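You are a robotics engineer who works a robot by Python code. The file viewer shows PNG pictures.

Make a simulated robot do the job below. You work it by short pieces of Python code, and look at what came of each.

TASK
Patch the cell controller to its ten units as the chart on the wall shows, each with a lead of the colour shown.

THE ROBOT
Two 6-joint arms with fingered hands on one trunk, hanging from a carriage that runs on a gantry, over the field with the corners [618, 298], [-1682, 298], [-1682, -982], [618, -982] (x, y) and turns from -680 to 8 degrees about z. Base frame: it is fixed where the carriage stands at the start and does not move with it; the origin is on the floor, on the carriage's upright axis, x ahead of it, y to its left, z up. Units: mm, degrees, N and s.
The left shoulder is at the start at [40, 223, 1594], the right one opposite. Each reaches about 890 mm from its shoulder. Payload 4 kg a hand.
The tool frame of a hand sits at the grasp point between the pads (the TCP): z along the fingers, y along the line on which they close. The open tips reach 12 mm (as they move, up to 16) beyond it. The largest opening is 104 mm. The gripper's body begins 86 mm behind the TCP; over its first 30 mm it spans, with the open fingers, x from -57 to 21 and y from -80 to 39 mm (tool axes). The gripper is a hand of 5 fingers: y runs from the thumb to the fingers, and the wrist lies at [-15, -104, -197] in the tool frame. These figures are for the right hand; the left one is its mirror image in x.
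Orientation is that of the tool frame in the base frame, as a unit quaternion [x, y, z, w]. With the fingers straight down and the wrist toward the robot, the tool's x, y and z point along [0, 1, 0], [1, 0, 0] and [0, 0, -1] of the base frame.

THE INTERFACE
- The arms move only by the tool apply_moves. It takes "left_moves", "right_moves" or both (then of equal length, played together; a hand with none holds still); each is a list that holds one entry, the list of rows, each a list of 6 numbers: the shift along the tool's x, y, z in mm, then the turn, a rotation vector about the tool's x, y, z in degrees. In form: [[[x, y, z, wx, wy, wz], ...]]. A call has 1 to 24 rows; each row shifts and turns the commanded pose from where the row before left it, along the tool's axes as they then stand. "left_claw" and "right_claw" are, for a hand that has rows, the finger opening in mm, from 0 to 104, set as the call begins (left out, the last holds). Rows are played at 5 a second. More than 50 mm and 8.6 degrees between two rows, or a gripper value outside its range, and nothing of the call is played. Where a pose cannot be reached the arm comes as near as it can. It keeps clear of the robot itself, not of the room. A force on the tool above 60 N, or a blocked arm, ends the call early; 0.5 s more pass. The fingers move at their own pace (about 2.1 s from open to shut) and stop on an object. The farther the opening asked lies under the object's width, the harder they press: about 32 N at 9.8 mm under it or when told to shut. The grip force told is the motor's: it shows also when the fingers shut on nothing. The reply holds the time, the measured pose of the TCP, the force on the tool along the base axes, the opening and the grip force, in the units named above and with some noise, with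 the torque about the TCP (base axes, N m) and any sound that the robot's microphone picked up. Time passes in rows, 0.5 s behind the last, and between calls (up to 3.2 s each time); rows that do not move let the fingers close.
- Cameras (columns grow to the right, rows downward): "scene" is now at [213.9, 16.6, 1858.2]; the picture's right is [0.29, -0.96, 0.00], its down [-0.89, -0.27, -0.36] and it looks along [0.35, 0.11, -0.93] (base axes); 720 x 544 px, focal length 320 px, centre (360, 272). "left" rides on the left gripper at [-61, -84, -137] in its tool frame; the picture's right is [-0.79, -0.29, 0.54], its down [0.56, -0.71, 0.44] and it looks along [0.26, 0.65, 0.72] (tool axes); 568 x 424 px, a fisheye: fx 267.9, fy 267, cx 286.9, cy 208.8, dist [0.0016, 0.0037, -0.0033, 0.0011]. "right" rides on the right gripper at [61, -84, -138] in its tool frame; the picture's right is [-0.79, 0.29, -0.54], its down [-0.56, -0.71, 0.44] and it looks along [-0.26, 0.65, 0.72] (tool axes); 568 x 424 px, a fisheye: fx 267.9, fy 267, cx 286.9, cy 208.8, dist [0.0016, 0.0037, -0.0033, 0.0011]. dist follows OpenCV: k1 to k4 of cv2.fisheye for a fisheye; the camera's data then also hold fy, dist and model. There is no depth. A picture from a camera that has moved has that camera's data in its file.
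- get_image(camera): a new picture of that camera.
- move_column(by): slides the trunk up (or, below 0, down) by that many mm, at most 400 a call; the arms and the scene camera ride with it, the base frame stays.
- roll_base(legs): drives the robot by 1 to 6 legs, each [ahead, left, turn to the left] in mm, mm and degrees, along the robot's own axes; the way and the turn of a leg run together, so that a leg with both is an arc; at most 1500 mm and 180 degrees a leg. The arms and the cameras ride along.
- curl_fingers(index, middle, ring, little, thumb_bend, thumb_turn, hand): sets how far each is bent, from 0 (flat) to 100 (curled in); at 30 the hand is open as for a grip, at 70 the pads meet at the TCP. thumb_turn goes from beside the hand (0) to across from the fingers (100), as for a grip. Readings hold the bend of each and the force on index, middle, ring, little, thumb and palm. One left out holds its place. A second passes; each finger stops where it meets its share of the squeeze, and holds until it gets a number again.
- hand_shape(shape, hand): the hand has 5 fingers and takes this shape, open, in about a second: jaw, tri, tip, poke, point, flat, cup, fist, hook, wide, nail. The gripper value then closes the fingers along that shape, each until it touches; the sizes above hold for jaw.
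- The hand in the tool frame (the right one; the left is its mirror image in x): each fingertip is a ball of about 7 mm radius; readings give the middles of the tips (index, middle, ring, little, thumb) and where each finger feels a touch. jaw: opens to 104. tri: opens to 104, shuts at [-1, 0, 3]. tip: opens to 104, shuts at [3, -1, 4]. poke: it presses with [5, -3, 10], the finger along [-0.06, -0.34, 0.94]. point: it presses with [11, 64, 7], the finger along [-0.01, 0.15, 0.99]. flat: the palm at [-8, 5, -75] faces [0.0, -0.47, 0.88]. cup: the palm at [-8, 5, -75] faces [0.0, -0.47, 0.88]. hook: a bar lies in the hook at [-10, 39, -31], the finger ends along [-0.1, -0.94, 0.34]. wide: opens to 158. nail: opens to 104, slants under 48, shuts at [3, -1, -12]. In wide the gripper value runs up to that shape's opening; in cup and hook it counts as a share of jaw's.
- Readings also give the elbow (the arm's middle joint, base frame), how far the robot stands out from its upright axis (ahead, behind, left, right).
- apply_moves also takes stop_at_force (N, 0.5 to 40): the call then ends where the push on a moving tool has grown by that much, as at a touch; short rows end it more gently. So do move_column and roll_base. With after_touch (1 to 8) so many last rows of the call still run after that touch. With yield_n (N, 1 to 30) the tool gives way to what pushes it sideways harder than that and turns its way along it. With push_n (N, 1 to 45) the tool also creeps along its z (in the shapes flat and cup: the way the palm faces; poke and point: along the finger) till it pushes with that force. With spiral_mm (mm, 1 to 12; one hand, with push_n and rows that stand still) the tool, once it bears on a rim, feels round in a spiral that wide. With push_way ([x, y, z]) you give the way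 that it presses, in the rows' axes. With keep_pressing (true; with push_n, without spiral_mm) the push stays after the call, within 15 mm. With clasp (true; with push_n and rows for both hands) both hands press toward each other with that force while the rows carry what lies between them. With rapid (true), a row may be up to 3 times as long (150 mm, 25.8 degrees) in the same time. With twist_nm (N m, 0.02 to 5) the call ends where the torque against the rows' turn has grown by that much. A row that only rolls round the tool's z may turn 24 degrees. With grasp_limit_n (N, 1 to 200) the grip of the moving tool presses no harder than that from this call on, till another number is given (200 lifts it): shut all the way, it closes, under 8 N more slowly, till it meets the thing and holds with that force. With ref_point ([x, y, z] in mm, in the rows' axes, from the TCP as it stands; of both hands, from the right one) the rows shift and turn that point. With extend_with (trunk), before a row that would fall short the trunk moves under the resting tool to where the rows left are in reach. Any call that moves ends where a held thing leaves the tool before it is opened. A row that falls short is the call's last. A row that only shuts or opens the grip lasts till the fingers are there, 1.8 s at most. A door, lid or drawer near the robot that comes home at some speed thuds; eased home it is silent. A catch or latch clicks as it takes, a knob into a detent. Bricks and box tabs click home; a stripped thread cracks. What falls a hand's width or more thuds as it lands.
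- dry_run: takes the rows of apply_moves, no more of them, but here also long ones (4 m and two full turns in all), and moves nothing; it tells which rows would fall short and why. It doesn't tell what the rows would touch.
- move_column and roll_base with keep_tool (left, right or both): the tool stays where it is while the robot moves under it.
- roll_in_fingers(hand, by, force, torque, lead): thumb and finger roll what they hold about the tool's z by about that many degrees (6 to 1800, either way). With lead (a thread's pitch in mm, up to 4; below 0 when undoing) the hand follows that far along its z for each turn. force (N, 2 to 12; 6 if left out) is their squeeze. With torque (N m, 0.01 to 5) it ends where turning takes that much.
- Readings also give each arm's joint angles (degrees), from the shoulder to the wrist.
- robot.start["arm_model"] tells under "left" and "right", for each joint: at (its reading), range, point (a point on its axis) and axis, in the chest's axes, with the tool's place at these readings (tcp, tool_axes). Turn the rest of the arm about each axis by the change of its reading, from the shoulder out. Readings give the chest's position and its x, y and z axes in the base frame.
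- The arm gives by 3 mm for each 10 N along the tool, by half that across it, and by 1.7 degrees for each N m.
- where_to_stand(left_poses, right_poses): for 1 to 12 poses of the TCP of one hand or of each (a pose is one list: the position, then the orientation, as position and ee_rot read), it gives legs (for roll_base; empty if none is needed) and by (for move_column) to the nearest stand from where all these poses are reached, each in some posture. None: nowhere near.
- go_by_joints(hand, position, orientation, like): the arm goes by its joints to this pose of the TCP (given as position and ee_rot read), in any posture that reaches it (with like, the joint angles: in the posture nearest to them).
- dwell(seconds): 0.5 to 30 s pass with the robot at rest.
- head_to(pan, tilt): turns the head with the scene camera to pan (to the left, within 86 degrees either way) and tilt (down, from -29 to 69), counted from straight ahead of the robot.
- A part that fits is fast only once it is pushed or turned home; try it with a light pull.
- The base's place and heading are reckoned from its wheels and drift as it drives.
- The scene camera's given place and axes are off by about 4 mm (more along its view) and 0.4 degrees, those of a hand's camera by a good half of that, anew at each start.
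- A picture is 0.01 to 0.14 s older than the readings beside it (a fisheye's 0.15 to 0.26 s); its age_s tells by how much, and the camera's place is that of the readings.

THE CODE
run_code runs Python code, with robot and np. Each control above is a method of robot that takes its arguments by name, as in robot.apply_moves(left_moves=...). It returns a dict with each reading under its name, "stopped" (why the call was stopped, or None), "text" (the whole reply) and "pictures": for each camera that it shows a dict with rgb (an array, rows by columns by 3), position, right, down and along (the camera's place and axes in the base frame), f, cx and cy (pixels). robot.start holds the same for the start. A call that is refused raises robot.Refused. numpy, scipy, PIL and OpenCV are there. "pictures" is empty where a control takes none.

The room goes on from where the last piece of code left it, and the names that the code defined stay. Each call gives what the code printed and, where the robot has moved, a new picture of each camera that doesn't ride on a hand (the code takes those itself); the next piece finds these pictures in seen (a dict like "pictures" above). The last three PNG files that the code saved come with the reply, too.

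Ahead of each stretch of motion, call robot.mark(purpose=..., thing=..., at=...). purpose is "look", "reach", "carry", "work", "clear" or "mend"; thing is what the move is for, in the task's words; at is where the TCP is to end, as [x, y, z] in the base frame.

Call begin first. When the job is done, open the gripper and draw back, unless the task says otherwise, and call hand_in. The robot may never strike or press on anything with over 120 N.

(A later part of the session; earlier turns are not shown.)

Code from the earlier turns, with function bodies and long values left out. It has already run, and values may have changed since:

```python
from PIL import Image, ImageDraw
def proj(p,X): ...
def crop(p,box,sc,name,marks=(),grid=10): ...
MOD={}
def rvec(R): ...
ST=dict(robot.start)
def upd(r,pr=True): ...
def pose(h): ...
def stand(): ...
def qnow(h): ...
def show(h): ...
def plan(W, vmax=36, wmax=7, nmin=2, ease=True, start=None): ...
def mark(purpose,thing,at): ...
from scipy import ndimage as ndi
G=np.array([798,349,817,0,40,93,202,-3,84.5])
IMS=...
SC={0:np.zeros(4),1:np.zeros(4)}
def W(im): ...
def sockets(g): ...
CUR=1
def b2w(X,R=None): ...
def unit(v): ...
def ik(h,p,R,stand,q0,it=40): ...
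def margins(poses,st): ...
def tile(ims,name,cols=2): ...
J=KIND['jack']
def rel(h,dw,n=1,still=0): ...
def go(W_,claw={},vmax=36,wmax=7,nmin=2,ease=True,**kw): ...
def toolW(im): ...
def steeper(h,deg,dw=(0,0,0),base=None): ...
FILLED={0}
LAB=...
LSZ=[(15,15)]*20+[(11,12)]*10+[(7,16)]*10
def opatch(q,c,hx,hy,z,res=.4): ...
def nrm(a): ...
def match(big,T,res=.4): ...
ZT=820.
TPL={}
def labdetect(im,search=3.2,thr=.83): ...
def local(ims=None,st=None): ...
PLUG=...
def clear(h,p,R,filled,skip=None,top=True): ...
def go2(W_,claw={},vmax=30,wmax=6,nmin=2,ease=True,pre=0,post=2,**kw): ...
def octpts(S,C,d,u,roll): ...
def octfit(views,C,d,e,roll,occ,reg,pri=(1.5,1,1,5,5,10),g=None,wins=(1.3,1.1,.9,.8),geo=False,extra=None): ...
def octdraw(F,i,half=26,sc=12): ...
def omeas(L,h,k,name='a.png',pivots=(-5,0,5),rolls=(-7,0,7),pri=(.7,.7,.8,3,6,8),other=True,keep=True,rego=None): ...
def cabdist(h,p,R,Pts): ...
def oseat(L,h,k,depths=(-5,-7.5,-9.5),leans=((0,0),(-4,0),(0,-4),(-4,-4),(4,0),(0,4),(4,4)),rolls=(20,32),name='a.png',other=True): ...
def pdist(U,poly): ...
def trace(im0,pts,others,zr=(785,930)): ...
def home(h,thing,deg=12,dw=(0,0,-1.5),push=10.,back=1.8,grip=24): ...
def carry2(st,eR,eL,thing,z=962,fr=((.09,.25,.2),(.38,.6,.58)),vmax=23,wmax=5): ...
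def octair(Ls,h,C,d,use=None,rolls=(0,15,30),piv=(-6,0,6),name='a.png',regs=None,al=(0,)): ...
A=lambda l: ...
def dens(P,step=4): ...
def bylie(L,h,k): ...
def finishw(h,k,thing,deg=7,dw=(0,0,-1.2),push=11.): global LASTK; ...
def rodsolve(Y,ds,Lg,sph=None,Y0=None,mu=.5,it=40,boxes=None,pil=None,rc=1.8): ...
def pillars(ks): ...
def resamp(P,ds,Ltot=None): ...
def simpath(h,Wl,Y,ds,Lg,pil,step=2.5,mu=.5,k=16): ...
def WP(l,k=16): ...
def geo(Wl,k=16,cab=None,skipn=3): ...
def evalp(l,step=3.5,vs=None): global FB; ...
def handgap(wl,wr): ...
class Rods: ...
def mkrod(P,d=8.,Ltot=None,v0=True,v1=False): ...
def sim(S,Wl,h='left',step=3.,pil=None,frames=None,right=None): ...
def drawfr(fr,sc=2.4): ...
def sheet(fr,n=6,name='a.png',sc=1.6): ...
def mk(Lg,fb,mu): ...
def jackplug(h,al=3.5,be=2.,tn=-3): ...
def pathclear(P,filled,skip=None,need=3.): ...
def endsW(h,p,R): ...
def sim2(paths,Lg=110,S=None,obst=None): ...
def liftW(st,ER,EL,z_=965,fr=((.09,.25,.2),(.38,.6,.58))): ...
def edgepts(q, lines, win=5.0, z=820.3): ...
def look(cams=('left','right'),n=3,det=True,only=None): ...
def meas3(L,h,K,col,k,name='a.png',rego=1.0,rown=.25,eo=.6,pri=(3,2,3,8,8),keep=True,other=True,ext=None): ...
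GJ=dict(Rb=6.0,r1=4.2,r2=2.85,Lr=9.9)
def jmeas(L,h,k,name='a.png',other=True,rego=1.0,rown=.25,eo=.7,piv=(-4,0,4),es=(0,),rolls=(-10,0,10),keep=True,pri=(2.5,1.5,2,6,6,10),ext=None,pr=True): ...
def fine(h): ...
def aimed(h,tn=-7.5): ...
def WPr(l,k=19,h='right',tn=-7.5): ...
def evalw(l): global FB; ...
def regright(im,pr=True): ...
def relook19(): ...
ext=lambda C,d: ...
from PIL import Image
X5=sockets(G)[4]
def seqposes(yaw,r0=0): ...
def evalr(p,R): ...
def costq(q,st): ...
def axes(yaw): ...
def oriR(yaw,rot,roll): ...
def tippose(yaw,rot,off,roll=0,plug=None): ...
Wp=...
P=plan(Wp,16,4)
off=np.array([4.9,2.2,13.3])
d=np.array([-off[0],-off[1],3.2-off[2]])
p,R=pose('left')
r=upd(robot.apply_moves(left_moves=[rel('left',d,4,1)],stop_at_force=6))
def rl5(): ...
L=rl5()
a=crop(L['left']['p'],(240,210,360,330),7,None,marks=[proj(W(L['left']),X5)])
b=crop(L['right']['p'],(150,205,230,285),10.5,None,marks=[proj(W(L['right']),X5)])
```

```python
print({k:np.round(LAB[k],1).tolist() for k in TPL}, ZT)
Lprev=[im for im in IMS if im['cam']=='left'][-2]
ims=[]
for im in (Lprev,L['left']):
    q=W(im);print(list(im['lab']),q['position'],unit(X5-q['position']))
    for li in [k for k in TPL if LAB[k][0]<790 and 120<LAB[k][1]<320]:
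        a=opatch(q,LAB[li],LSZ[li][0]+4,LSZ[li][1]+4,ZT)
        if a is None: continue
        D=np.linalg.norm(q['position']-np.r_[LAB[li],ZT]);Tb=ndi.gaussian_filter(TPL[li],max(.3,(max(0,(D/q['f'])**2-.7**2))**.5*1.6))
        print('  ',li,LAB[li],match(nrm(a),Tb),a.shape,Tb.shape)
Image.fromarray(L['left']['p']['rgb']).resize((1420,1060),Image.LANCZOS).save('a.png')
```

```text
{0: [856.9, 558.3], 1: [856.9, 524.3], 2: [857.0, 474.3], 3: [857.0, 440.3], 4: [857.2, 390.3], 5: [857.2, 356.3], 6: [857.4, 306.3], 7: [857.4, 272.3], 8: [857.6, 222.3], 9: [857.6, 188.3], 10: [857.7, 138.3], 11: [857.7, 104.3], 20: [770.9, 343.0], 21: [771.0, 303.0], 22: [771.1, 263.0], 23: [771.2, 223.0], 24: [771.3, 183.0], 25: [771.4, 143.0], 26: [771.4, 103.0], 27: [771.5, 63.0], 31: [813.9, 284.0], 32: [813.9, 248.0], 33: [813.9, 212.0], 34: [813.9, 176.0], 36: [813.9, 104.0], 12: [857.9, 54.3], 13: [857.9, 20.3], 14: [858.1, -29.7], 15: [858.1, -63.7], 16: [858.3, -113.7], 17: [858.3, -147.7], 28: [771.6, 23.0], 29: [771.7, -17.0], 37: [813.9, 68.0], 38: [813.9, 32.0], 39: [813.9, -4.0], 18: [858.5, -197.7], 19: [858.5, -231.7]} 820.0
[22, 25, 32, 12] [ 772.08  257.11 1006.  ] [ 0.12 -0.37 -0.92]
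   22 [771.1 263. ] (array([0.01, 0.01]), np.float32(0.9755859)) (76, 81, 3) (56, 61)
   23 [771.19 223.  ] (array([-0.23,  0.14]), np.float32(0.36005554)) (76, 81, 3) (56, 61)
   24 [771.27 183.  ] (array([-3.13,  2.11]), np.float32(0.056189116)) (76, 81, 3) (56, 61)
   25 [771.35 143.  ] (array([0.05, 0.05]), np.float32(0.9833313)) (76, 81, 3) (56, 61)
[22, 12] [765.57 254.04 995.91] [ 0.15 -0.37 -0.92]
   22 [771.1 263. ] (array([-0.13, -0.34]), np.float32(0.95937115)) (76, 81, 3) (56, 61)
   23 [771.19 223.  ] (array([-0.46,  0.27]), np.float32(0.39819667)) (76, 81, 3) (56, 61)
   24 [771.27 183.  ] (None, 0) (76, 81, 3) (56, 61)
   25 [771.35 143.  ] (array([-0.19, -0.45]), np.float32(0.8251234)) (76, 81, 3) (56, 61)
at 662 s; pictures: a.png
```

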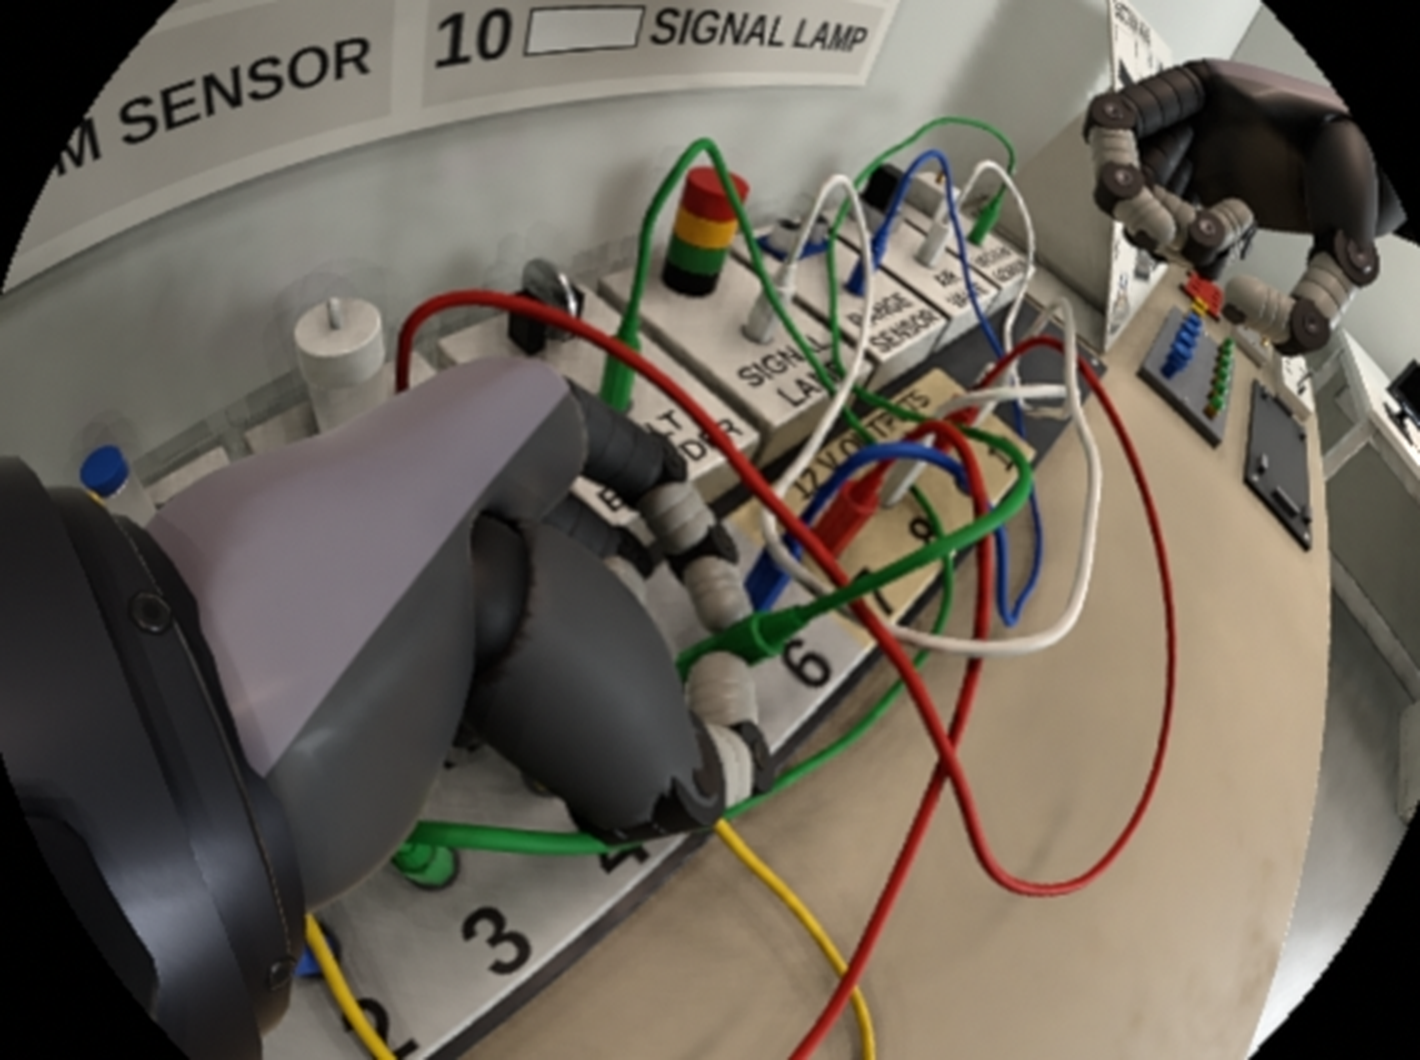

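```python
def rl5(thr=.8):
    L=look(det=False)
    for it,sr in enumerate((4,3.2)):
        for im in L.values(): labdetect(im,sr,thr)
        local()
    q=W(L['left']);S=[]
    for li in (22,25):
        a=opatch(q,LAB[li],LSZ[li][0]+4,LSZ[li][1]+4,ZT)
        if a is None: continue
        s,m=match(nrm(a),ndi.gaussian_filter(TPL[li],.3))
        if s is not None and m>.7: S.append(s)
        print('  label',li,s,m)
    print([(list(im.get('lab',{})),round(float(im.get('rms',0)),2),np.round(im.get('e',np.zeros(6))[:3],2).tolist()) for im in L.values()],SC[CUR])
    return L,(np.r_[np.mean(S,0),0] if S else np.zeros(3))
L,s=rl5()
off,dw=jmeas(L,'left',4,name='a.png',keep=True,other=False,es=(-3,0,3))
off=off-s;print(off);show('left')
assert np.linalg.norm(off[:2]-[-1.65,-.2])<.9 and 2<off[2]<4.5
off=.5*(off+[-1.65,-.2,3.2])
mark('work','green plug into port 5',pose('left')[0]+[-off[0],-off[1],-off[2]-2])
p0=pose('left')[0];F0=np.array(ST['left_force'])
r=upd(robot.apply_moves(left_moves=[rel('left',(-off[0],-off[1],-1.),2)+rel('left',(0,0,-(off[2]-1+2.2)),5)],stop_at_force=3));print(r['stopped'],r.get('heard'));show('left');print(pose('left')[0]-p0,ST['left_ft_torque'],ST.get('left_touch'))
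L,s=rl5()
off,dw=jmeas(L,'left',4,name='c.png',keep=False,other=False,es=(-3,0,3));print(off-s)
```

```text
label 22 [-0.04 -0.18] 0.9592498
  label 25 [-0.12 -0.23] 0.82752365
[([22, 25, 12], 0.4, [-0.99, 0.23, -0.14]), ([10, 11, 25], 0.46, [0.19, 0.42, -0.12])] [ 1.99 -0.57 -0.06 -0.07]
left tip-socket [-1.78 -0.65  3.18] sd [0.36 0.57 1.04] lean [17.15 14.36] | along 2.6 below 4.0 eoff 0.4 tilt n -26.3 e 6.9 roll -7 score 29 nu [-0.  0. -0.]
   last lie [-1.16 -0.89  2.31] | runners-up [(39, [-1.6, -0.7, 3.0]), (37, [-1.7, -0.7, 3.5]), (35, [-1.9, -0.4, 2.2]), (35, [-1.8, -0.2, 2.6])]
[-1.7  -0.44  3.18]
left p [780.5, 173.4, 842.3] F [-0.5, 0.4, 1.5] w 4.7 gf 5.1 ff [6.1, 0.0, 0.0, 0.0, 5.9, 0.1] q [ 38.5  -0.5  43.3  50.1 -72.7 -16.2]
t 664.3 stopped None left joints allow a turn about the tool's z of: [0.0, -80.0]
None None
left p [784.3, 173.9, 838.8] F [-1.1, -0.5, 2.9] w 4.3 gf 10.4 ff [6.6, 0.0, 0.0, 0.0, 6.9, 0.1] q [ 40.2  -0.1  39.3  51.4 -71.4 -18.3]
[ 3.8  0.5 -3.5] [0.05, 0.0, 0.02] [[-3.3, 4.5, -6.9], None, None, None, [-1.3, -6.3, -9.5]]
  label 22 [ 0.03 -0.27] 0.95979965
  label 25 [ 0.01 -0.28] 0.9380575
[([22, 25, 12, 15], 0.47, [-0.68, 0.46, -0.45]), ([10, 11, 22, 25], 0.47, [0.26, 0.33, -0.22])] [ 1.93 -0.4  -0.07 -0.08]
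left tip-socket [ 1.08  1.32 -0.8 ] sd [0.36 0.66 0.98] lean [17.33 16.08] | along 2.5 below 4.4 eoff 0.3 tilt n -28.1 e 5.5 roll -2 score 29 nu [-0.  0.  0.]
   last lie [ 1.39  0.33 -0.88] | runners-up [(38, [1.2, 0.7, -0.6]), (38, [1.2, 0.6, -0.6]), (37, [1.3, 1.2, -0.7]), (37, [1.2, 0.6, -0.6])]
[ 1.06  1.6  -0.8 ]
at 664 s; pictures: scene, a.png, c.png
```

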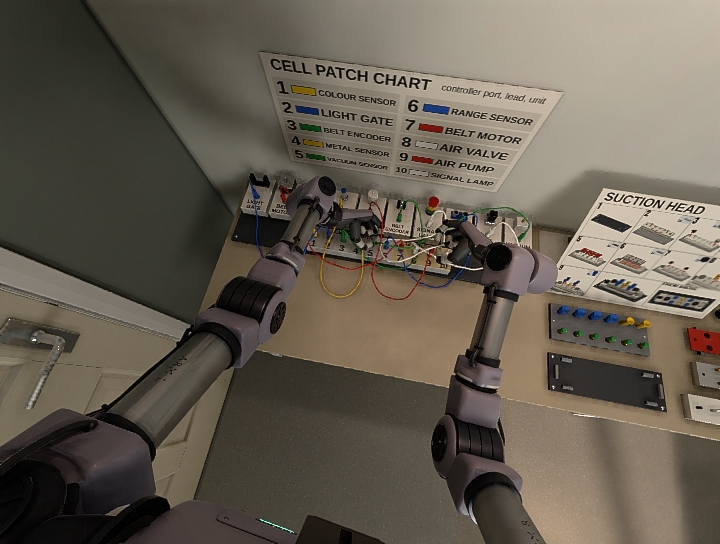

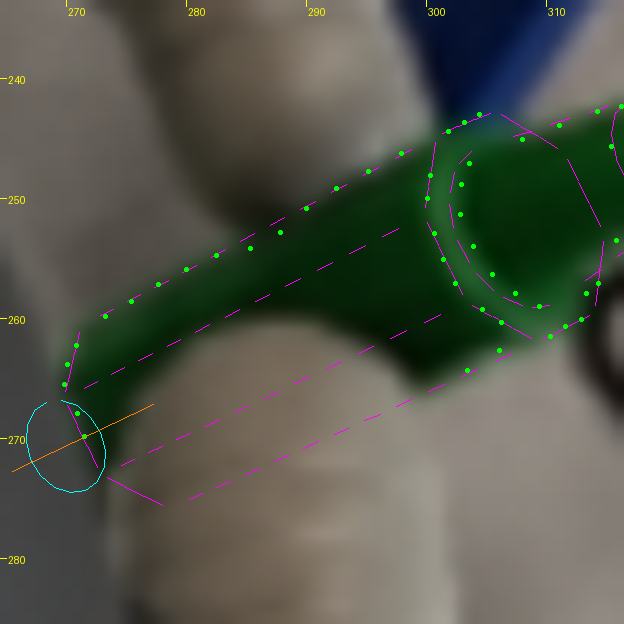

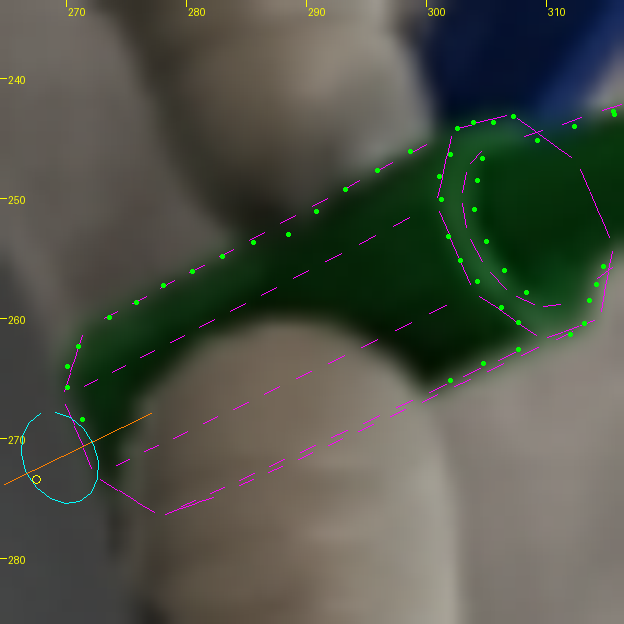

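```python
PLUG['left']=PLUG['left']
tgt=steeper('left',4,(8.3,7.9,-1.8));print(np.round(tgt[0],1),clear('left',*tgt,FILLED)[:4],margins([('left',*tgt)],stand()))
mark('work','green plug into port 5',tgt[0]);p0=pose('left')[0]
r=go({'left':[tgt]},vmax=2.2,wmax=4,ease=False,stop_at_force=6);print(r['stopped'],r.get('heard'));show('left');print(pose('left')[0]-p0,ST['left_ft_torque'],ST.get('left_touch'))
L,s=rl5()
off,dw=jmeas(L,'left',4,name='c.png',keep=False,other=False,es=(-4,0,4),piv=(-28,-21,-14,-7,0,7,14,21,28),rolls=(-5,));print(off-s)
a=crop(L['left']['p'],(240,210,360,330),7,None,marks=[proj(W(L['left']),X5)]);b=crop(L['right']['p'],(150,205,230,285),10.5,None,marks=[proj(W(L['right']),X5)]);tile([a,b],'b.png')
```

```text
[793.1 182.4 836.6] [('plug3', (4.5, 't2')), ('units', (7.5, 'l1')), ('ctrl', (13.2, 'l2')), ('plug14', (15.9, 'r1'))] [6.05]
 chk left rows 6 err 0.0 margin 5.7 dq 1 minq6 70 [ 40.34  -0.29  40.16  48.3  -70.   -18.85]
t 666.0 stopped None left joints allow a turn about the tool's z of: [10.0, -80.0]
None None
left p [792.2, 180.8, 834.8] F [-3.6, -1.9, 2.7] w 3.9 gf 12.2 ff [10.9, 0.1, 0.0, 0.0, 11.7, 0.0] q [ 40.1  -0.4  40.5  47.9 -70.  -18.4]
[ 7.9  6.9 -4. ] [0.09, -0.06, 0.06] [[-4.0, 3.6, -8.1], None, None, None, [-1.0, -6.3, -8.2]]
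  label 22 [ 0.   -0.24] 0.95964485
  label 25 [0.07 0.14] 0.9770275
[([22, 25, 12], 0.66, [-0.03, -0.51, -0.45]), ([10, 11, 25], 0.51, [0.27, 0.32, -0.1])] [ 1.92 -0.48 -0.05 -0.08]
left tip-socket [10.7   9.32 -0.99] sd [0.4  0.63 1.13] lean [21.88 20.27] | along 1.4 below 3.8 eoff 0.7 tilt n -31.2 e 6.5 roll -13 score 27 nu [-0.1  0.1 -0. ]
   last lie [ 9.42  7.77 -2.96] | runners-up [(36, [10.6, 9.2, -1.5]), (36, [10.7, 9.6, -1.5]), (32, [11.1, 14.9, 1.2]), (29, [11.5, 14.7, -0.5])]
[10.66  9.37 -0.99]
at 666 s; pictures: scene, c.png, b.png
```

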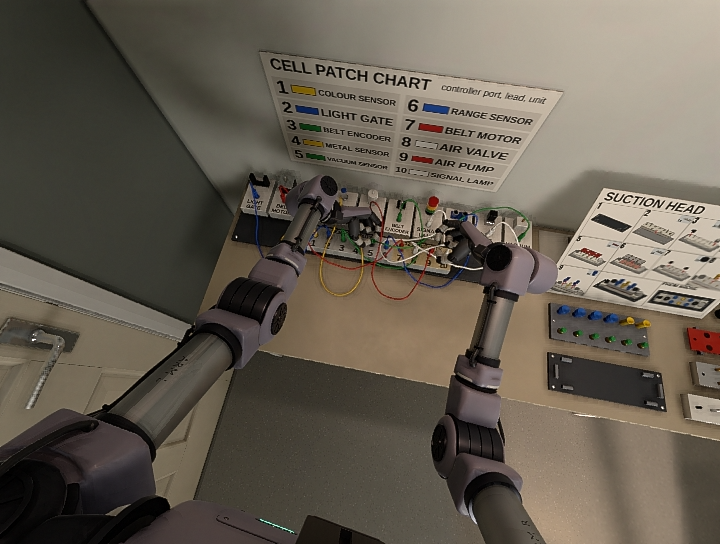

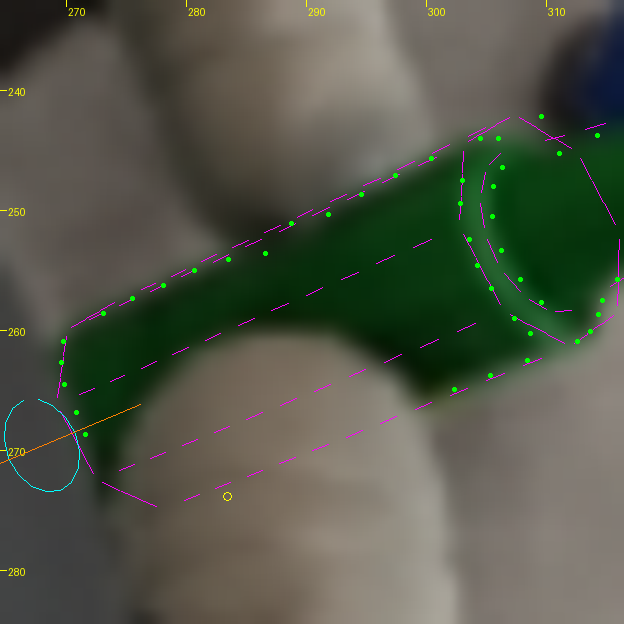

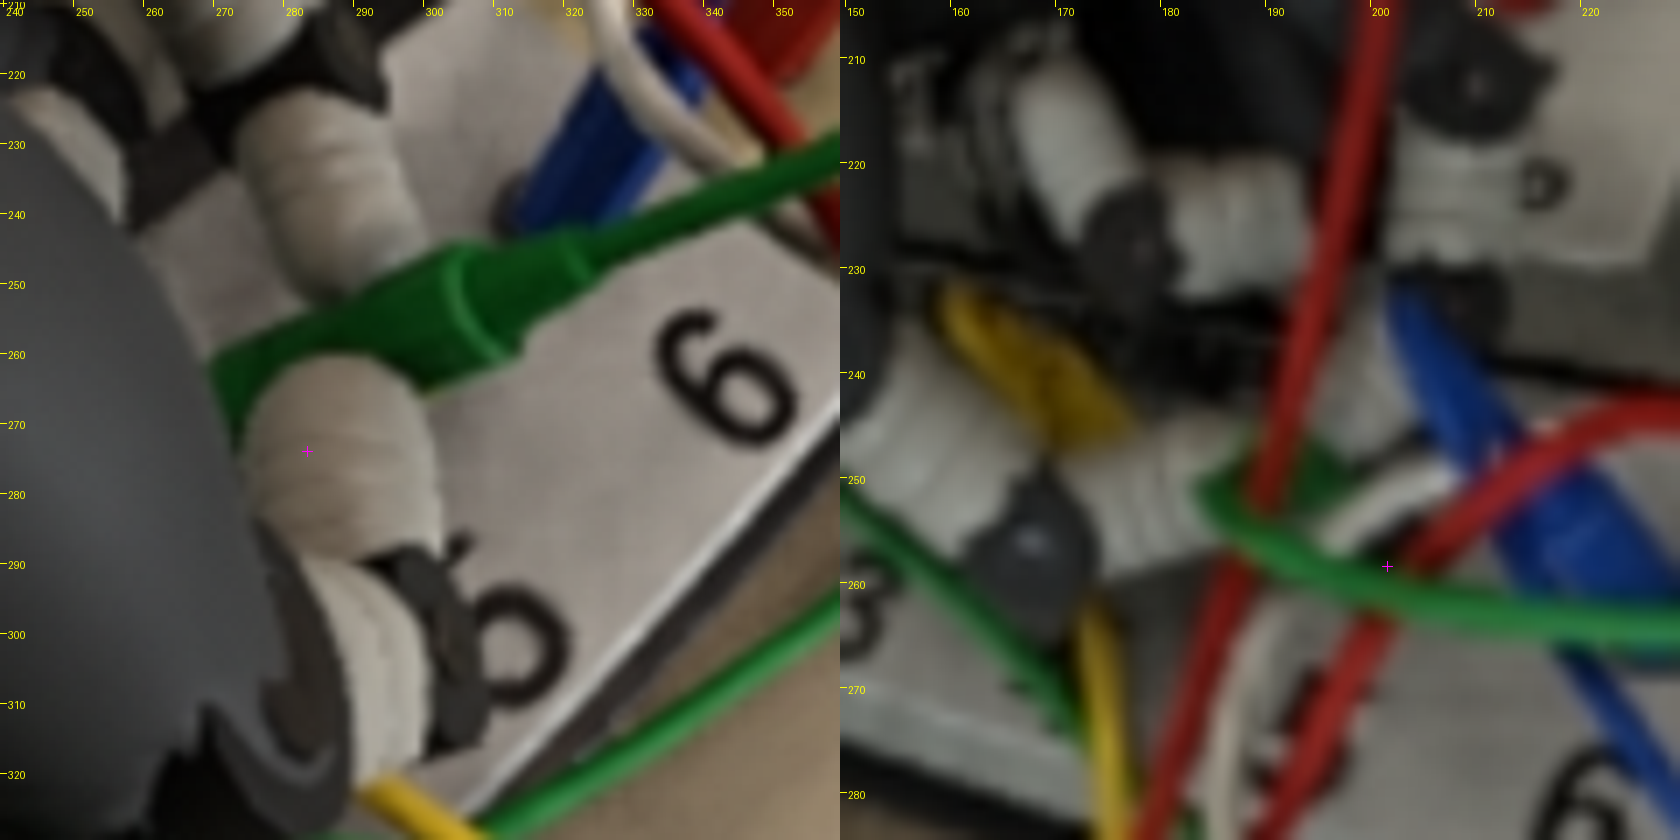

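```python
X=sockets(G);cand=[]
for i,im in enumerate(IMS):
    if im['cam']=='scene' or 'rgb' not in im['p']: continue
    for k,uv in im['obs'].items():
        try: q=W(im)
        except Exception: continue
        v=q['position']-X[k];cand.append((np.linalg.norm(v),v[2]/np.linalg.norm(v),i,k))
cand.sort();print(len(IMS),[(round(c[0]),round(c[1],2),c[2],c[3]) for c in cand[:30]])
print(J,GJ)
jk=[c for c in cand if c[3] in (2,4,15,19,5,1,0,3)][:8]
T=[]
for c in jk:
    a=opatch(W(IMS[c[2]]),X[c[3]][:2],10,10,X[c[3]][2],res=.05)
    if a is None: continue
    im=Image.fromarray(np.clip(a*1.5,0,255).astype(np.uint8));d=ImageDraw.Draw(im);d.text((4,4),'%d k%d D%.0f'%(c[2],c[3],c[0]),fill=(255,255,0))
    for rr in (2,4): d.ellipse([200-rr*20,200-rr*20,200+rr*20,200+rr*20],outline=(255,0,255))
    T.append(im)
tile(T,'a.png',4)
```

```text
481 [(169, np.float64(0.73), 122, 11), (172, np.float64(0.74), 120, 11), (179, np.float64(0.76), 118, 11), (191, np.float64(0.88), 224, 14), (199, np.float64(0.82), 142, 11), (201, np.float64(0.81), 115, 11), (202, np.float64(0.83), 270, 18), (202, np.float64(0.81), 290, 4), (202, np.float64(0.82), 144, 11), (204, np.float64(0.85), 183, 16), (204, np.float64(0.87), 255, 4), (206, np.float64(0.83), 222, 14), (207, np.float64(0.86), 181, 16), (207, np.float64(0.85), 268, 18), (209, np.float64(0.83), 185, 16), (211, np.float64(0.85), 265, 18), (212, np.float64(0.85), 220, 14), (213, np.float64(0.79), 81, 13), (215, np.float64(0.99), 78, 6), (215, np.float64(0.99), 80, 6), (215, np.float64(0.99), 82, 6), (215, np.float64(0.99), 84, 6), (215, np.float64(0.99), 86, 6), (216, np.float64(0.85), 218, 14), (217, np.float64(0.83), 124, 11), (220, np.float64(0.81), 79, 13), (223, np.float64(0.95), 80, 7), (223, np.float64(0.95), 78, 7), (223, np.float64(0.95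), 84, 7), (223, np.float64(0.95), 86, 7)]
{'rb': 5.7, 'L': 30, 'rp': 1.75, 'Lp': 14, 'rr': 4.6, 'Lr': 10} {'Rb': 6.0, 'r1': 4.2, 'r2': 2.85, 'Lr': 9.9}
at 666 s; pictures: a.png
```

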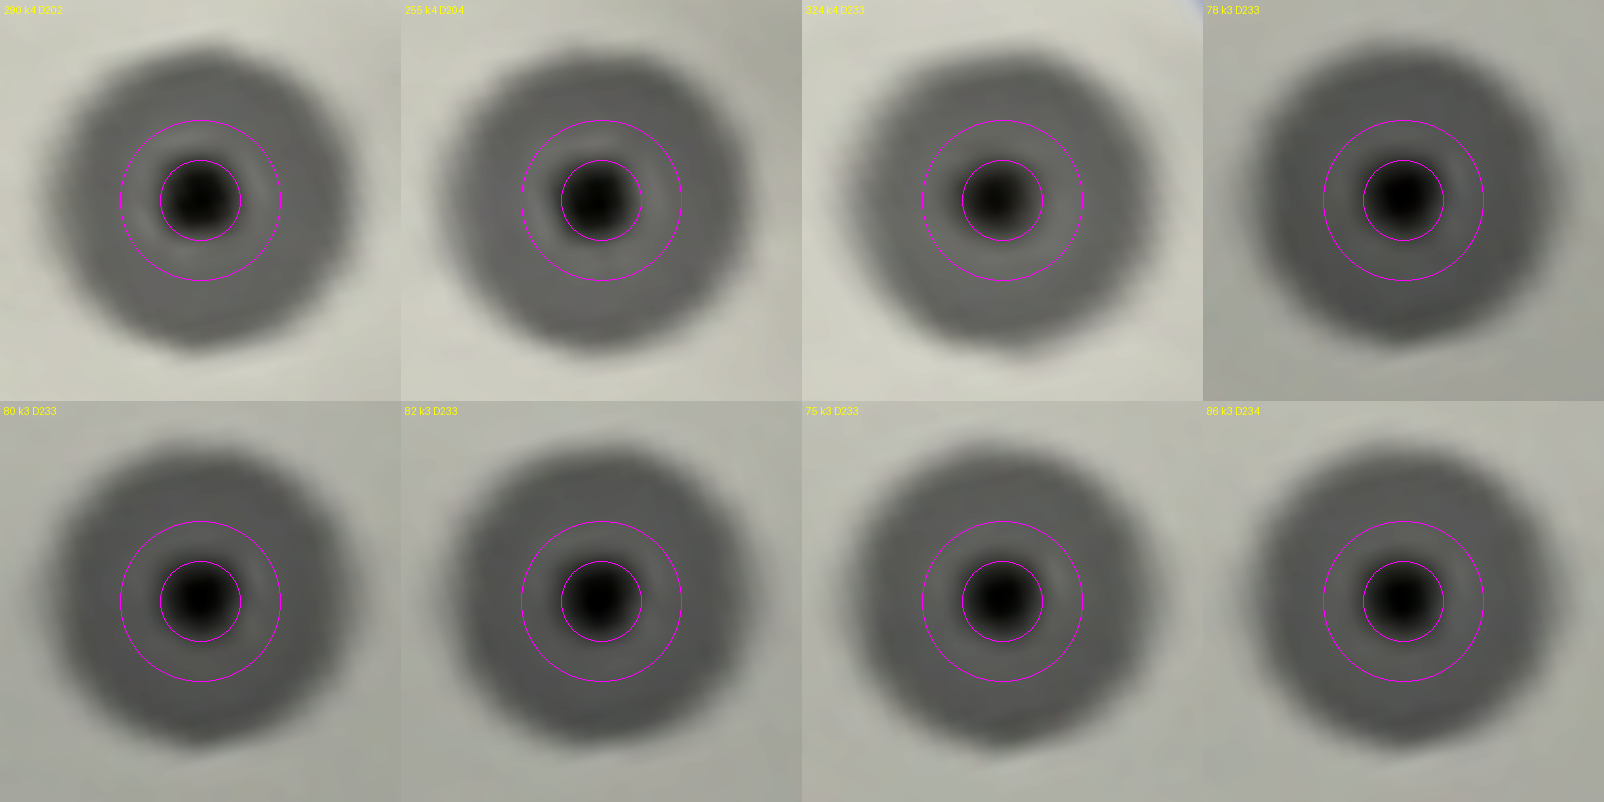

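```python
L,s=rl5();show('left');print(L['left']['tips']['left'][[0,4]],ST['left_bend'])
off,dw=jmeas(L,'left',4,name=None,keep=True,other=False,es=(-3,0,3),piv=(-7,-3,0,3,7),rolls=(-10,0,10));print(off-s)
off,dw=jmeas(L,'left',4,name='a.png',keep=True,other=False,es=(-3,0,3),piv=(-2,0,2),rolls=(-10,0,10),ext=lambda C,d:[((C+29*d)[2]-X5[2]+.1)/.25]);print(off-s)
p,R=pose('left');pw,Rw=b2w(p,R)
for yaw,rot,roll in ((-40,-4,3),(-40,-6,3),(-41,-6,4),(-39,-6,4),(-39,-7,4),(-38,-6,5)):
    p,R=tippose(yaw,rot,(0,0,-2.5),roll);d=R@PLUG['left'][1];u,b=axes(yaw)
    print(yaw,rot,roll,np.round(p,1),'lean back %.1f e %.1f'%(np.degrees(np.arcsin(d@b)),np.degrees(np.arcsin(d@u))),clear('left',p,R,FILLED)[:4],margins([('left',p,R)],stand()))
print(np.degrees(rvec(pose('left')[1]@oriR(-40,0,3).T)))
```

```text
label 22 [-0.   -0.25] 0.96040773
  label 25 [0.07 0.13] 0.97764444
[([22, 25, 12], 0.66, [-0.06, -0.5, -0.46]), ([10, 11, 25], 0.5, [0.26, 0.31, -0.1])] [ 1.92 -0.53 -0.03 -0.07]
left p [792.2, 180.8, 834.8] F [-3.6, -1.9, 2.7] w 3.9 gf 12.2 ff [10.9, 0.1, 0.0, 0.0, 11.7, 0.0] q [ 40.1  -0.4  40.5  47.9 -70.  -18.4]
[[ -7.    8.2 -10.9]
 [  0.6 -11.  -13. ]] [75.0, 100.0, 100.0, 100.0, 51.0, 100.0]
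left tip-socket [10.55  9.21 -1.1 ] sd [0.4  0.61 1.11] lean [21.73 20.21] | along 1.4 below 3.9 eoff 0.7 tilt n -31.0 e 6.5 roll -12 score 27 nu [-0.1  0.1 -0. ]
   last lie [ 9.42  7.76 -2.96] | runners-up [(38, [10.5, 9.0, -1.5]), (37, [10.5, 9.1, -1.4]), (37, [10.5, 9.3, -1.3]), (37, [10.5, 9.3, -1.3])]
[10.52  9.27 -1.1 ]
left tip-socket [10.18  9.26 -0.12] sd [0.29 0.47 0.25] lean [21.59 19.45] | along 0.5 below 3.3 eoff 0.2 tilt n -30.2 e 6.9 roll -9 score 37 nu [-0.  0.  0.]
   last lie [10.61  9.16 -1.09] | runners-up [(37, [10.2, 9.4, -0.2]), (37, [10.2, 9.3, -0.2]), (37, [10.2, 9.5, -0.2]), (37, [10.2, 9.4, -0.2])]
[10.14  9.32 -0.12]
-40 -4 3 [781.6 172.2 835.4] lean back 26.3 e 4.1 [('units', (3.5, 'l1')), ('plug3', (4.2, 'r2')), ('ctrl', (5.2, 'l2')), ('plug5', (8.7, 'i2'))] [5.48]
-40 -6 3 [782.  172.6 835.9] lean back 24.3 e 4.1 [('units', (1.9, 'l1')), ('ctrl', (3.7, 'l2')), ('plug3', (4.2, 'r2')), ('plug5', (9.7, 'i2'))] [3.64]
-41 -6 4 [782.1 172.6 835.9] lean back 24.3 e 3.2 [('units', (1.4, 'l1')), ('ctrl', (4.0, 'l2')), ('plug3', (5.2, 'r2')), ('plug5', (9.3, 'i2'))] [1.72]
-39 -6 4 [782.5 172.2 835.9] lean back 24.3 e 3.2 [('units', (2.0, 'l1')), ('ctrl', (3.5, 'l2')), ('plug3', (4.0, 'r2')), ('plug5', (10.3, 'i2'))] [4.32]
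-39 -7 4 [782.7 172.5 836.2] lean back 23.3 e 3.2 [('units', (1.2, 'l1')), ('ctrl', (2.7, 'l2')), ('plug3', (4.0, 'r2')), ('plug5', (10.8, 'i2'))] [3.25]
-38 -6 5 [782.9 171.9 836. ] lean back 24.3 e 2.3 [('units', (2.1, 'l1')), ('ctrl', (3.3, 'l2')), ('plug3', (3.9, 'r2')), ('plug5', (10.7, 'i3'))] [4.86]
[-0.21  0.02  0.46]
at 666 s; pictures: a.png
```

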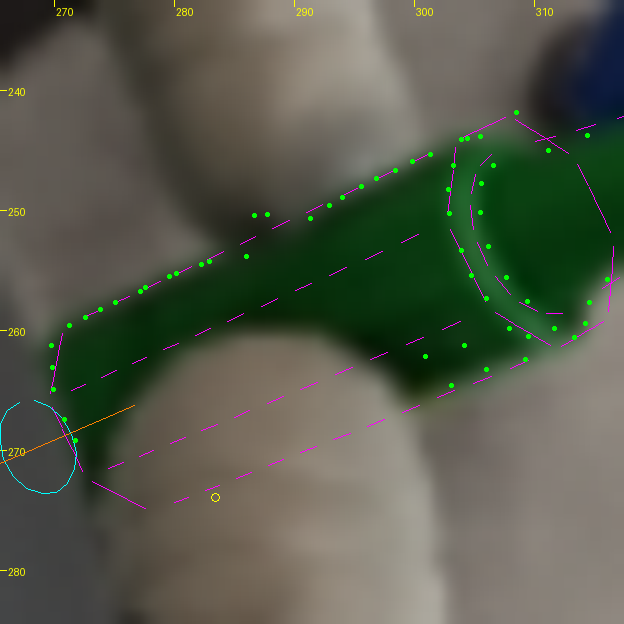

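```python
print(stand(),ST['trunk travel left (down, up)']); print(MOD['left']['rg'])
for im in [im for im in IMS if im['cam']=='left'][-9:]:
    print({k:(np.round(v,1).tolist() if isinstance(v,(np.ndarray,tuple)) and k not in('p',) and np.size(v[0])<4 and k=='e' else '') for k,v in im.items() if k=='e'},np.round(im['p']['position'],1),np.round(toolW(im)[0],1))
print([k for k in IMS[-1]])
print(ST['text'][:1500])
for dz in (0,-15,-30,15):
    for dx,dy,dh in ((0,0,0),(15,0,0),(15,0,-3),(25,10,-3)):
        st=np.array(stand())+[dx,dy,dz,dh];q,e,m,_=ik('left',*tippose(-40,-4,(0,0,-2.5),3),st,qnow('left'));print(dx,dy,dz,dh,np.round(q),round(m,1))
```

```text
(193.8, 151.9, 1354.6, np.float64(-6.171252795273444)) [-528.0, 272.0]
[[ -66.  170.]
 [ -23.  147.]
 [   2.  144.]
 [-164.  164.]
 [-115.  115.]
 [-172.  172.]]
{'e': [-0.1, -0.2, 0.3, 0.0, -0.0, 0.0]} [ 738.2  193.8 1099.2] [799.2 143.9 945.2]
{'e': [-0.1, -0.2, 0.2, 0.0, -0.0, 0.0]} [ 738.2  193.8 1099.2] [799.2 143.9 945.3]
{'e': [0.2, -0.2, 0.4, 0.1, 0.0, 0.0]} [ 770.1  216.3 1099.5] [817.6 152.5 945.4]
{'e': [-0.3, -0.1, -0.1, 0.0, -0.1, -0.0]} [ 767.   256.3 1004.8] [789.  175.4 853.9]
{'e': [-0.9, 0.1, -0.2, -0.0, -0.1, 0.0]} [760.3 252.7 995. ] [782.6 172.4 843.8]
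{'e': [-1.0, 0.2, -0.1, -0.0, -0.1, 0.0]} [760.3 252.7 995. ] [782.7 172.5 843.7]
{'e': [-0.7, 0.5, -0.5, -0.1, -0.1, 0.0]} [763.4 254.8 990.1] [785.8 173.6 839.6]
{'e': [-0.1, -0.5, -0.5, 0.1, 0.0, -0.0]} [764.2 253.9 989.5] [793.1 180.  836.5]
{'e': [-0.1, -0.5, -0.5, 0.1, 0.0, -0.0]} [764.2 253.9 989.5] [793.1 180.  836.5]
['p', 'cam', 'st', 'obs', 'tool', 'tips', 'lab', 'e', 'rms']
time_s: 666.0
left_position: [792.2, 180.8, 834.8]
left_ee_rot: [0.788, 0.487, -0.357, 0.117]
left_force: [-3.6, -1.9, 2.7]
left_ft_torque: [0.09, -0.06, 0.06]
left_gripper_width: 3.9
left_grip_force: 12.2
left_shape: nail
left_bend: [75.0, 100.0, 100.0, 100.0, 51.0, 100.0]
left_finger forces: [10.9, 0.1, 0.0, 0.0, 11.7, 0.0]
left_fingertips: [[-7.0, 8.2, -10.9], [10.8, -2.0, -58.9], [26.8, -4.0, -65.7], [42.6, -6.4, -71.6], [0.6, -11.0, -13.0]]
left_touch: [[-4.0, 3.6, -8.1], -, -, -, [-1.0, -6.3, -8.2]]
left_joint angles: [40.1, -0.4, 0.0, 40.5, 47.9, -70.0, -18.4]
left_elbow: [501.9, 343.5, 1110.6]
right_position: [756.1, 31.6, 943.9]
right_ee_rot: [0.671, 0.639, 0.226, -0.3]
right_force: [-0.1, 0.4, 0.8]
right_ft_torque: [-0.01, 0.02, 0.0]
right_gripper_width: 23.1
right_grip_force: 0.2
right_shape: nail
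right_bend: [72.0, 93.0, 95.0, 96.0, 50.0, 100.0]
right_finger forces: [0.1, 0.0, 0.0, 0.1, 0.0, 0.0]
right_fingertips: [[7.9, 17.4, -12.3], [-9.4, -3.9, -46.4], [-26.3, -6.7, -55.8], [-42.4, -10.5, -62.2], [0.8, -19.1, -13.2]]
right_joint angles: [19.8, -9.0, 0.0, 90.3, 29.3, -77.2, 14.1]
right_elbow: [361.6, -34.4, 1044.8]
left joints allow a turn about the tool's z of: [10.0, -80.0]
trunk travel left (down, up): [-528.0, 272.0]
robot x, y, heading: [191.8, 154.0, -6.2]
stands out: [667.0, 94.0, 315.0, 287.0]
chest position: [193.8, 151.9, 1354.6]
chest axes: [[0.9942, -0.1075, -0.0001], [0.1075, 0.9942, -0.0003], [0.0002, 0.0003, 1.0]]
head pan, tilt: [17.1, 68.8]
0 0 0 0 [ 40.  -0.  38.  51. -71. -19.] 5.5
15 0 0 0 [ 35.  -1.  48.  50. -74. -15.] 8.7
15 0 0 -3 [ 31.   2.  54.  52. -74. -12.] 10.8
25 10 0 -3 [ 29.   1.  58.  50. -75. -11.] 12.1
0 0 -15 0 [ 38.  -0.  46.  50. -74. -15.] 7.9
15 0 -15 0 [ 33.  -1.  54.  49. -76. -12.] 10.5
15 0 -15 -3 [ 30.   2.  59.  51. -76. -10.] 12.3
25 10 -15 -3 [ 28.   1.  63.  50. -77.  -8.] 13.5
0 0 -30 0 [ 36.  -1.  51.  49. -76. -12.] 9.7
15 0 -30 0 [ 32.  -1.  58.  48. -78.  -9.] 12.0
15 0 -30 -3 [ 29.   2.  63.  51. -78.  -7.] 13.7
25 10 -30 -3 [ 27.   1.  66.  49. -79.  -6.] 14.8
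0 0 15 0 [ 46.  -0.  25.  54. -66. -26.] 1.0
15 0 15 0 [ 37.  -1.  42.  51. -71. -19.] 6.5
15 0 15 -3 [ 33.   2.  49.  53. -72. -16.] 9.0
25 10 15 -3 [ 30.   1.  53.  51. -72. -14.] 10.4
at 666 s; pictures: none, as the robot has not moved
```

```python
u,b=axes(-40);sc=-s
Wp={'left':[tippose(-40,-1.5,np.r_[8,7,4.],3.3),tippose(-40,-4,-3.2*b+[0,0,6.],3.5),tippose(-40,-4,-1.0*b+[0,0,1.6],3.5)]}
P=plan(Wp,5,2.5,ease=False);pathclear(P,FILLED)
mark('mend','green plug back to the mouth of port 5',Wp['left'][-1][0]);p0=pose('left')[0]
r=go2(Wp,vmax=5,wmax=2.5,ease=False,post=1,grasp_limit_n=6,stop_at_force=7);print(r['stopped'],r.get('heard'));show('left');print(pose('left')[0]-Wp['left'][-1][0],np.degrees(rvec(pose('left')[1]@Wp['left'][-1][1].T)),ST['left_ft_torque'],ST.get('left_touch'))
L,s=rl5()
off,dw=jmeas(L,'left',4,name='c.png',keep=False,other=False,es=(-3,0,3),piv=(-7,-3,0,3,7),rolls=(-10,0,10));print(off-s)
a=crop(L['left']['p'],(240,210,360,330),7,None,marks=[proj(W(L['left']),X5)]);b_=crop(L['right']['p'],(150,205,230,285),10.5,None,marks=[proj(W(L['right']),X5)]);tile([a,b_],'b.png')
```

```text
clear left ('plug3', (4.2, 'r3'), 6)
 chk left rows 6 err 0.0 margin 6.2 dq 3 minq6 71 [ 39.71  -0.6   40.66  50.24 -72.   -17.04]
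t 667.7 stopped None left joints allow a turn about the tool's z of: [10.0, -80.0]
None None
left p [782.4, 174.3, 841.2] F [0.0, -0.2, 0.4] w 3.9 gf 3.0 ff [3.8, 0.0, 0.5, 0.0, 3.7, 0.1] q [ 39.6  -0.5  41.2  49.9 -72.5 -16.8]
[1.32 2.98 1.73] [ 0.23 -0.07 -0.31] [0.01, 0.0, -0.05] [[-5.8, 3.3, -7.3], None, [29.4, -12.1, -42.0], None, [-0.7, -5.6, -9.9]]
  label 22 [-0.07  0.02] 0.9624446
  label 25 [-0.05 -0.17] 0.7655641
[([22, 12, 15], 0.22, [-0.42, 0.06, 0.17]), ([10, 11, 25], 0.38, [0.26, 0.08, -0.06])] [ 1.96 -0.54 -0.04 -0.07]
left tip-socket [0.39 0.7  1.83] sd [0.35 0.66 0.96] lean [19.58 16.7 ] | along 2.7 below 4.6 eoff 0.3 tilt n -30.1 e 7.4 roll -1 score 34 nu [-0.  0.  0.]
   last lie [0.37 1.36 4.41] | runners-up [(39, [0.2, 0.7, 3.3]), (38, [0.1, 0.6, 3.3]), (38, [0.2, 0.7, 3.4]), (38, [0.1, 0.7, 3.4])]
[0.45 0.78 1.83]
at 668 s; pictures: scene, c.png, b.png
```

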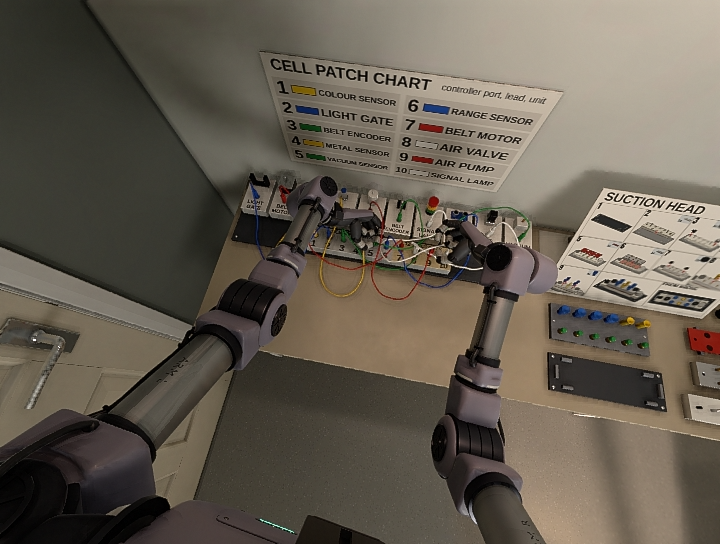

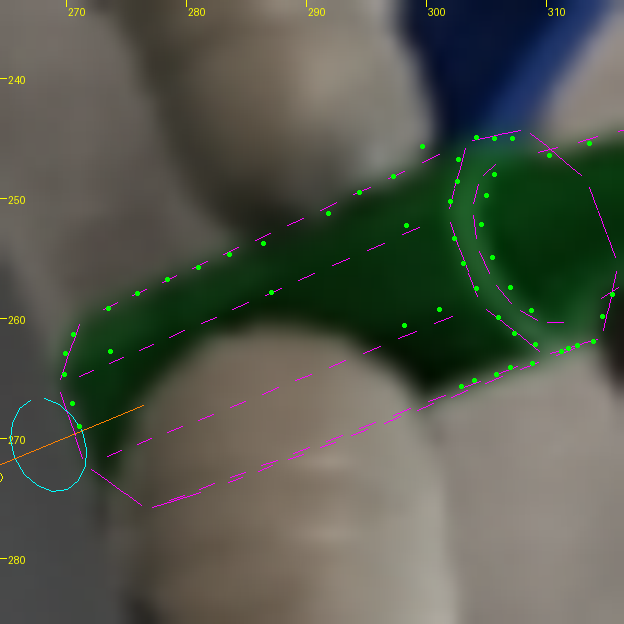

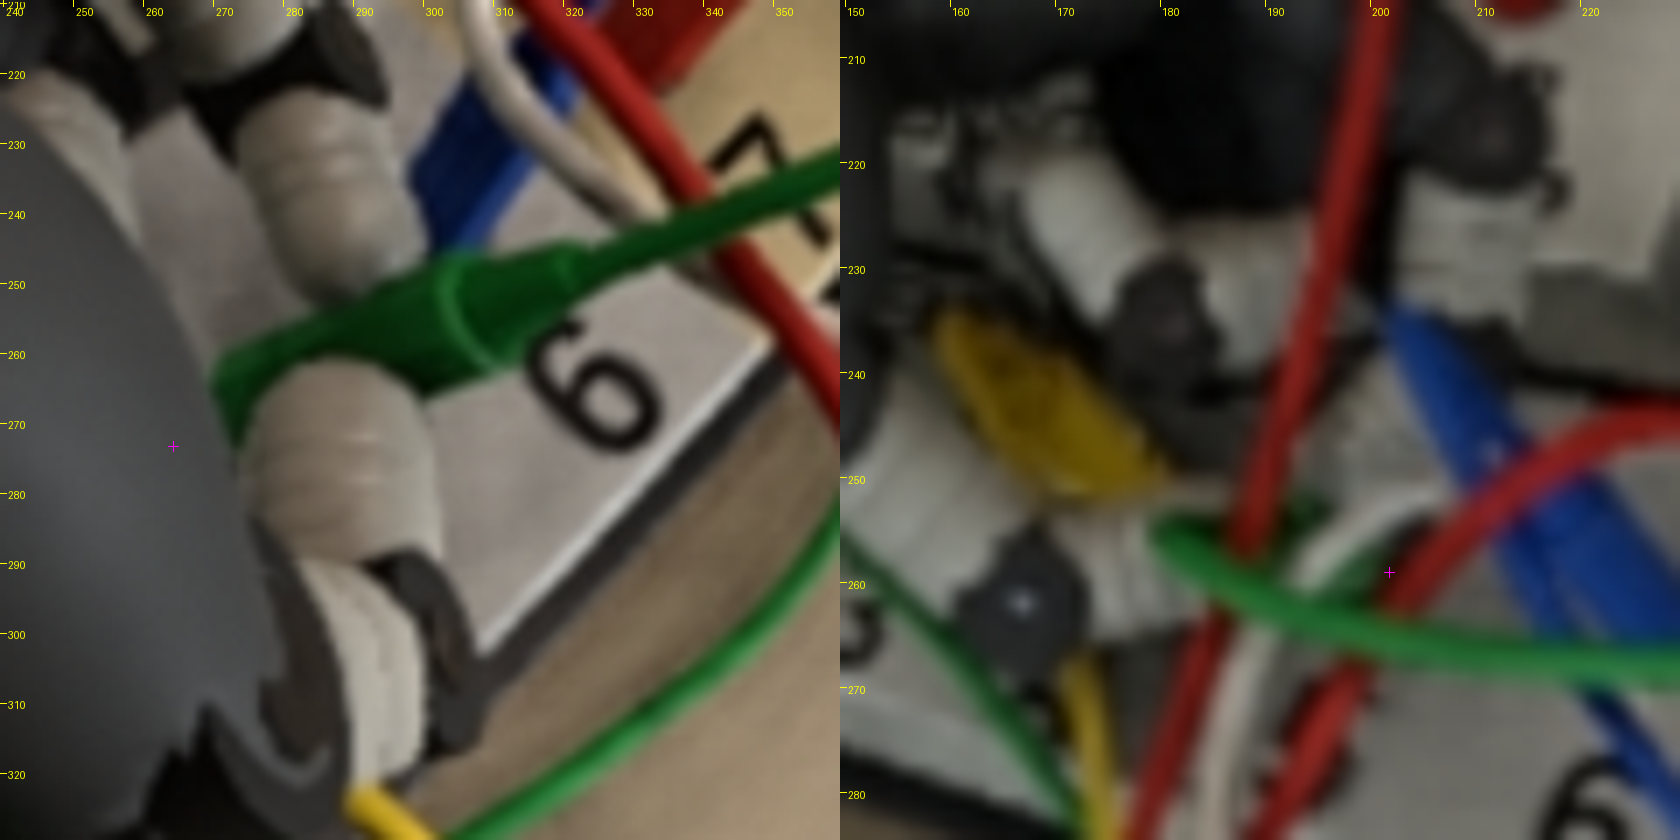

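```python
def m5(name='c.png',piv=(-4,0,4),keep=False,zc=None):
    L,s=rl5()
    kw={} if zc is None else dict(ext=lambda C,d:[((C+29*d)[2]-X5[2]-zc[0])/zc[1]])
    p,R=toolW(L['left']);zl=(p+R@PLUG['left'][0]-X5)[2]
    if zc is None: kw=dict(ext=lambda C,d:[((C+29*d)[2]-X5[2]-zl)/.8])
    off,dw=jmeas(L,'left',4,name=name,keep=keep,other=False,es=(-3,0,3),piv=piv,rolls=(-8,0,8),**kw);off=off-s
    print('  corrected',off,'back %.2f e %.2f'%(off@b,off@u),'lean back %.1f e %.1f'%(np.degrees(np.arcsin(dw@b)),np.degrees(np.arcsin(dw@u))))
    return L,off,dw
L,off,dw=m5(keep=True)
assert np.linalg.norm(off[:2]-[.25,.95])<1.2
d=np.array([-off[0],-off[1],.5-off[2]])-.1*b;print(d)
mark('work','green plug into port 5',pose('left')[0]+d);p0=pose('left')[0]
r=upd(robot.apply_moves(left_moves=[rel('left',d,3,1)],stop_at_force=2.5));print(r['stopped'],r.get('heard'));show('left');print(pose('left')[0]-p0,ST['left_ft_torque'],ST.get('left_touch'))
L,off,dw=m5('a.png')
```

```text
label 22 [-0.07  0.01] 0.96249723
  label 25 [-0.05 -0.17] 0.76460654
[([22, 12, 15], 0.21, [-0.41, 0.08, 0.16]), ([10, 11, 25], 0.38, [0.26, 0.09, -0.07])] [ 1.99 -0.54 -0.06 -0.07]
left tip-socket [0.01 1.1  3.99] sd [0.36 0.53 0.64] lean [19.31 15.59] | along 0.8 below 3.2 eoff -0.6 tilt n -28.9 e 8.0 roll -4 score 28 nu [ 0. -0.  0.]
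   last lie [0.37 1.35 4.4 ] | runners-up [(39, [0.0, 0.8, 4.0]), (38, [0.1, 0.9, 4.0]), (36, [0.1, 1.1, 4.0]), (35, [0.1, 1.4, 4.0])]
  corrected [0.07 1.18 3.99] back 0.95 e -0.70 lean back 25.2 e 4.8
[-0.13 -1.26 -3.49]
t 669.0 stopped None left joints allow a turn about the tool's z of: [0.0, -80.0]
None None
left p [783.0, 172.3, 836.9] F [0.8, -0.5, 0.1] w 3.9 gf 3.1 ff [4.3, 0.0, 0.0, 0.0, 4.4, 0.0] q [ 39.9  -0.7  40.2  50.  -71.9 -17.3]
[ 0.6 -2.  -4.3] [0.0, 0.0, -0.02] [[-5.7, 4.3, -8.3], None, None, None, [-1.4, -5.3, -8.6]]
  label 22 [ 0.32 -0.42] 0.96183896
  label 25 [ 0.27 -0.12] 0.7128126
[([22, 12, 15], 0.76, [-0.18, -0.11, -0.67]), ([10, 11, 25], 0.44, [0.18, 0.34, -0.11])] [ 1.97 -0.52 -0.04 -0.06]
left tip-socket [-0.45 -0.12 -0.15] sd [0.38 0.48 0.61] lean [20.26 18.44] | along 1.1 below 4.1 eoff 0.1 tilt n -32.1 e 6.8 roll -7 score 26 nu [-0.  0.  0.]
   last lie [-0.92 -0.57  0.04] | runners-up [(33, [-0.5, -0.0, 0.0]), (33, [-0.8, -1.1, -0.3]), (32, [-0.9, -0.8, -0.4]), (31, [-0.3, -1.5, -0.3])]
  corrected [-0.75  0.15 -0.15] back -0.36 e -0.67 lean back 28.3 e 3.7
at 669 s; pictures: scene, c.png, a.png
```

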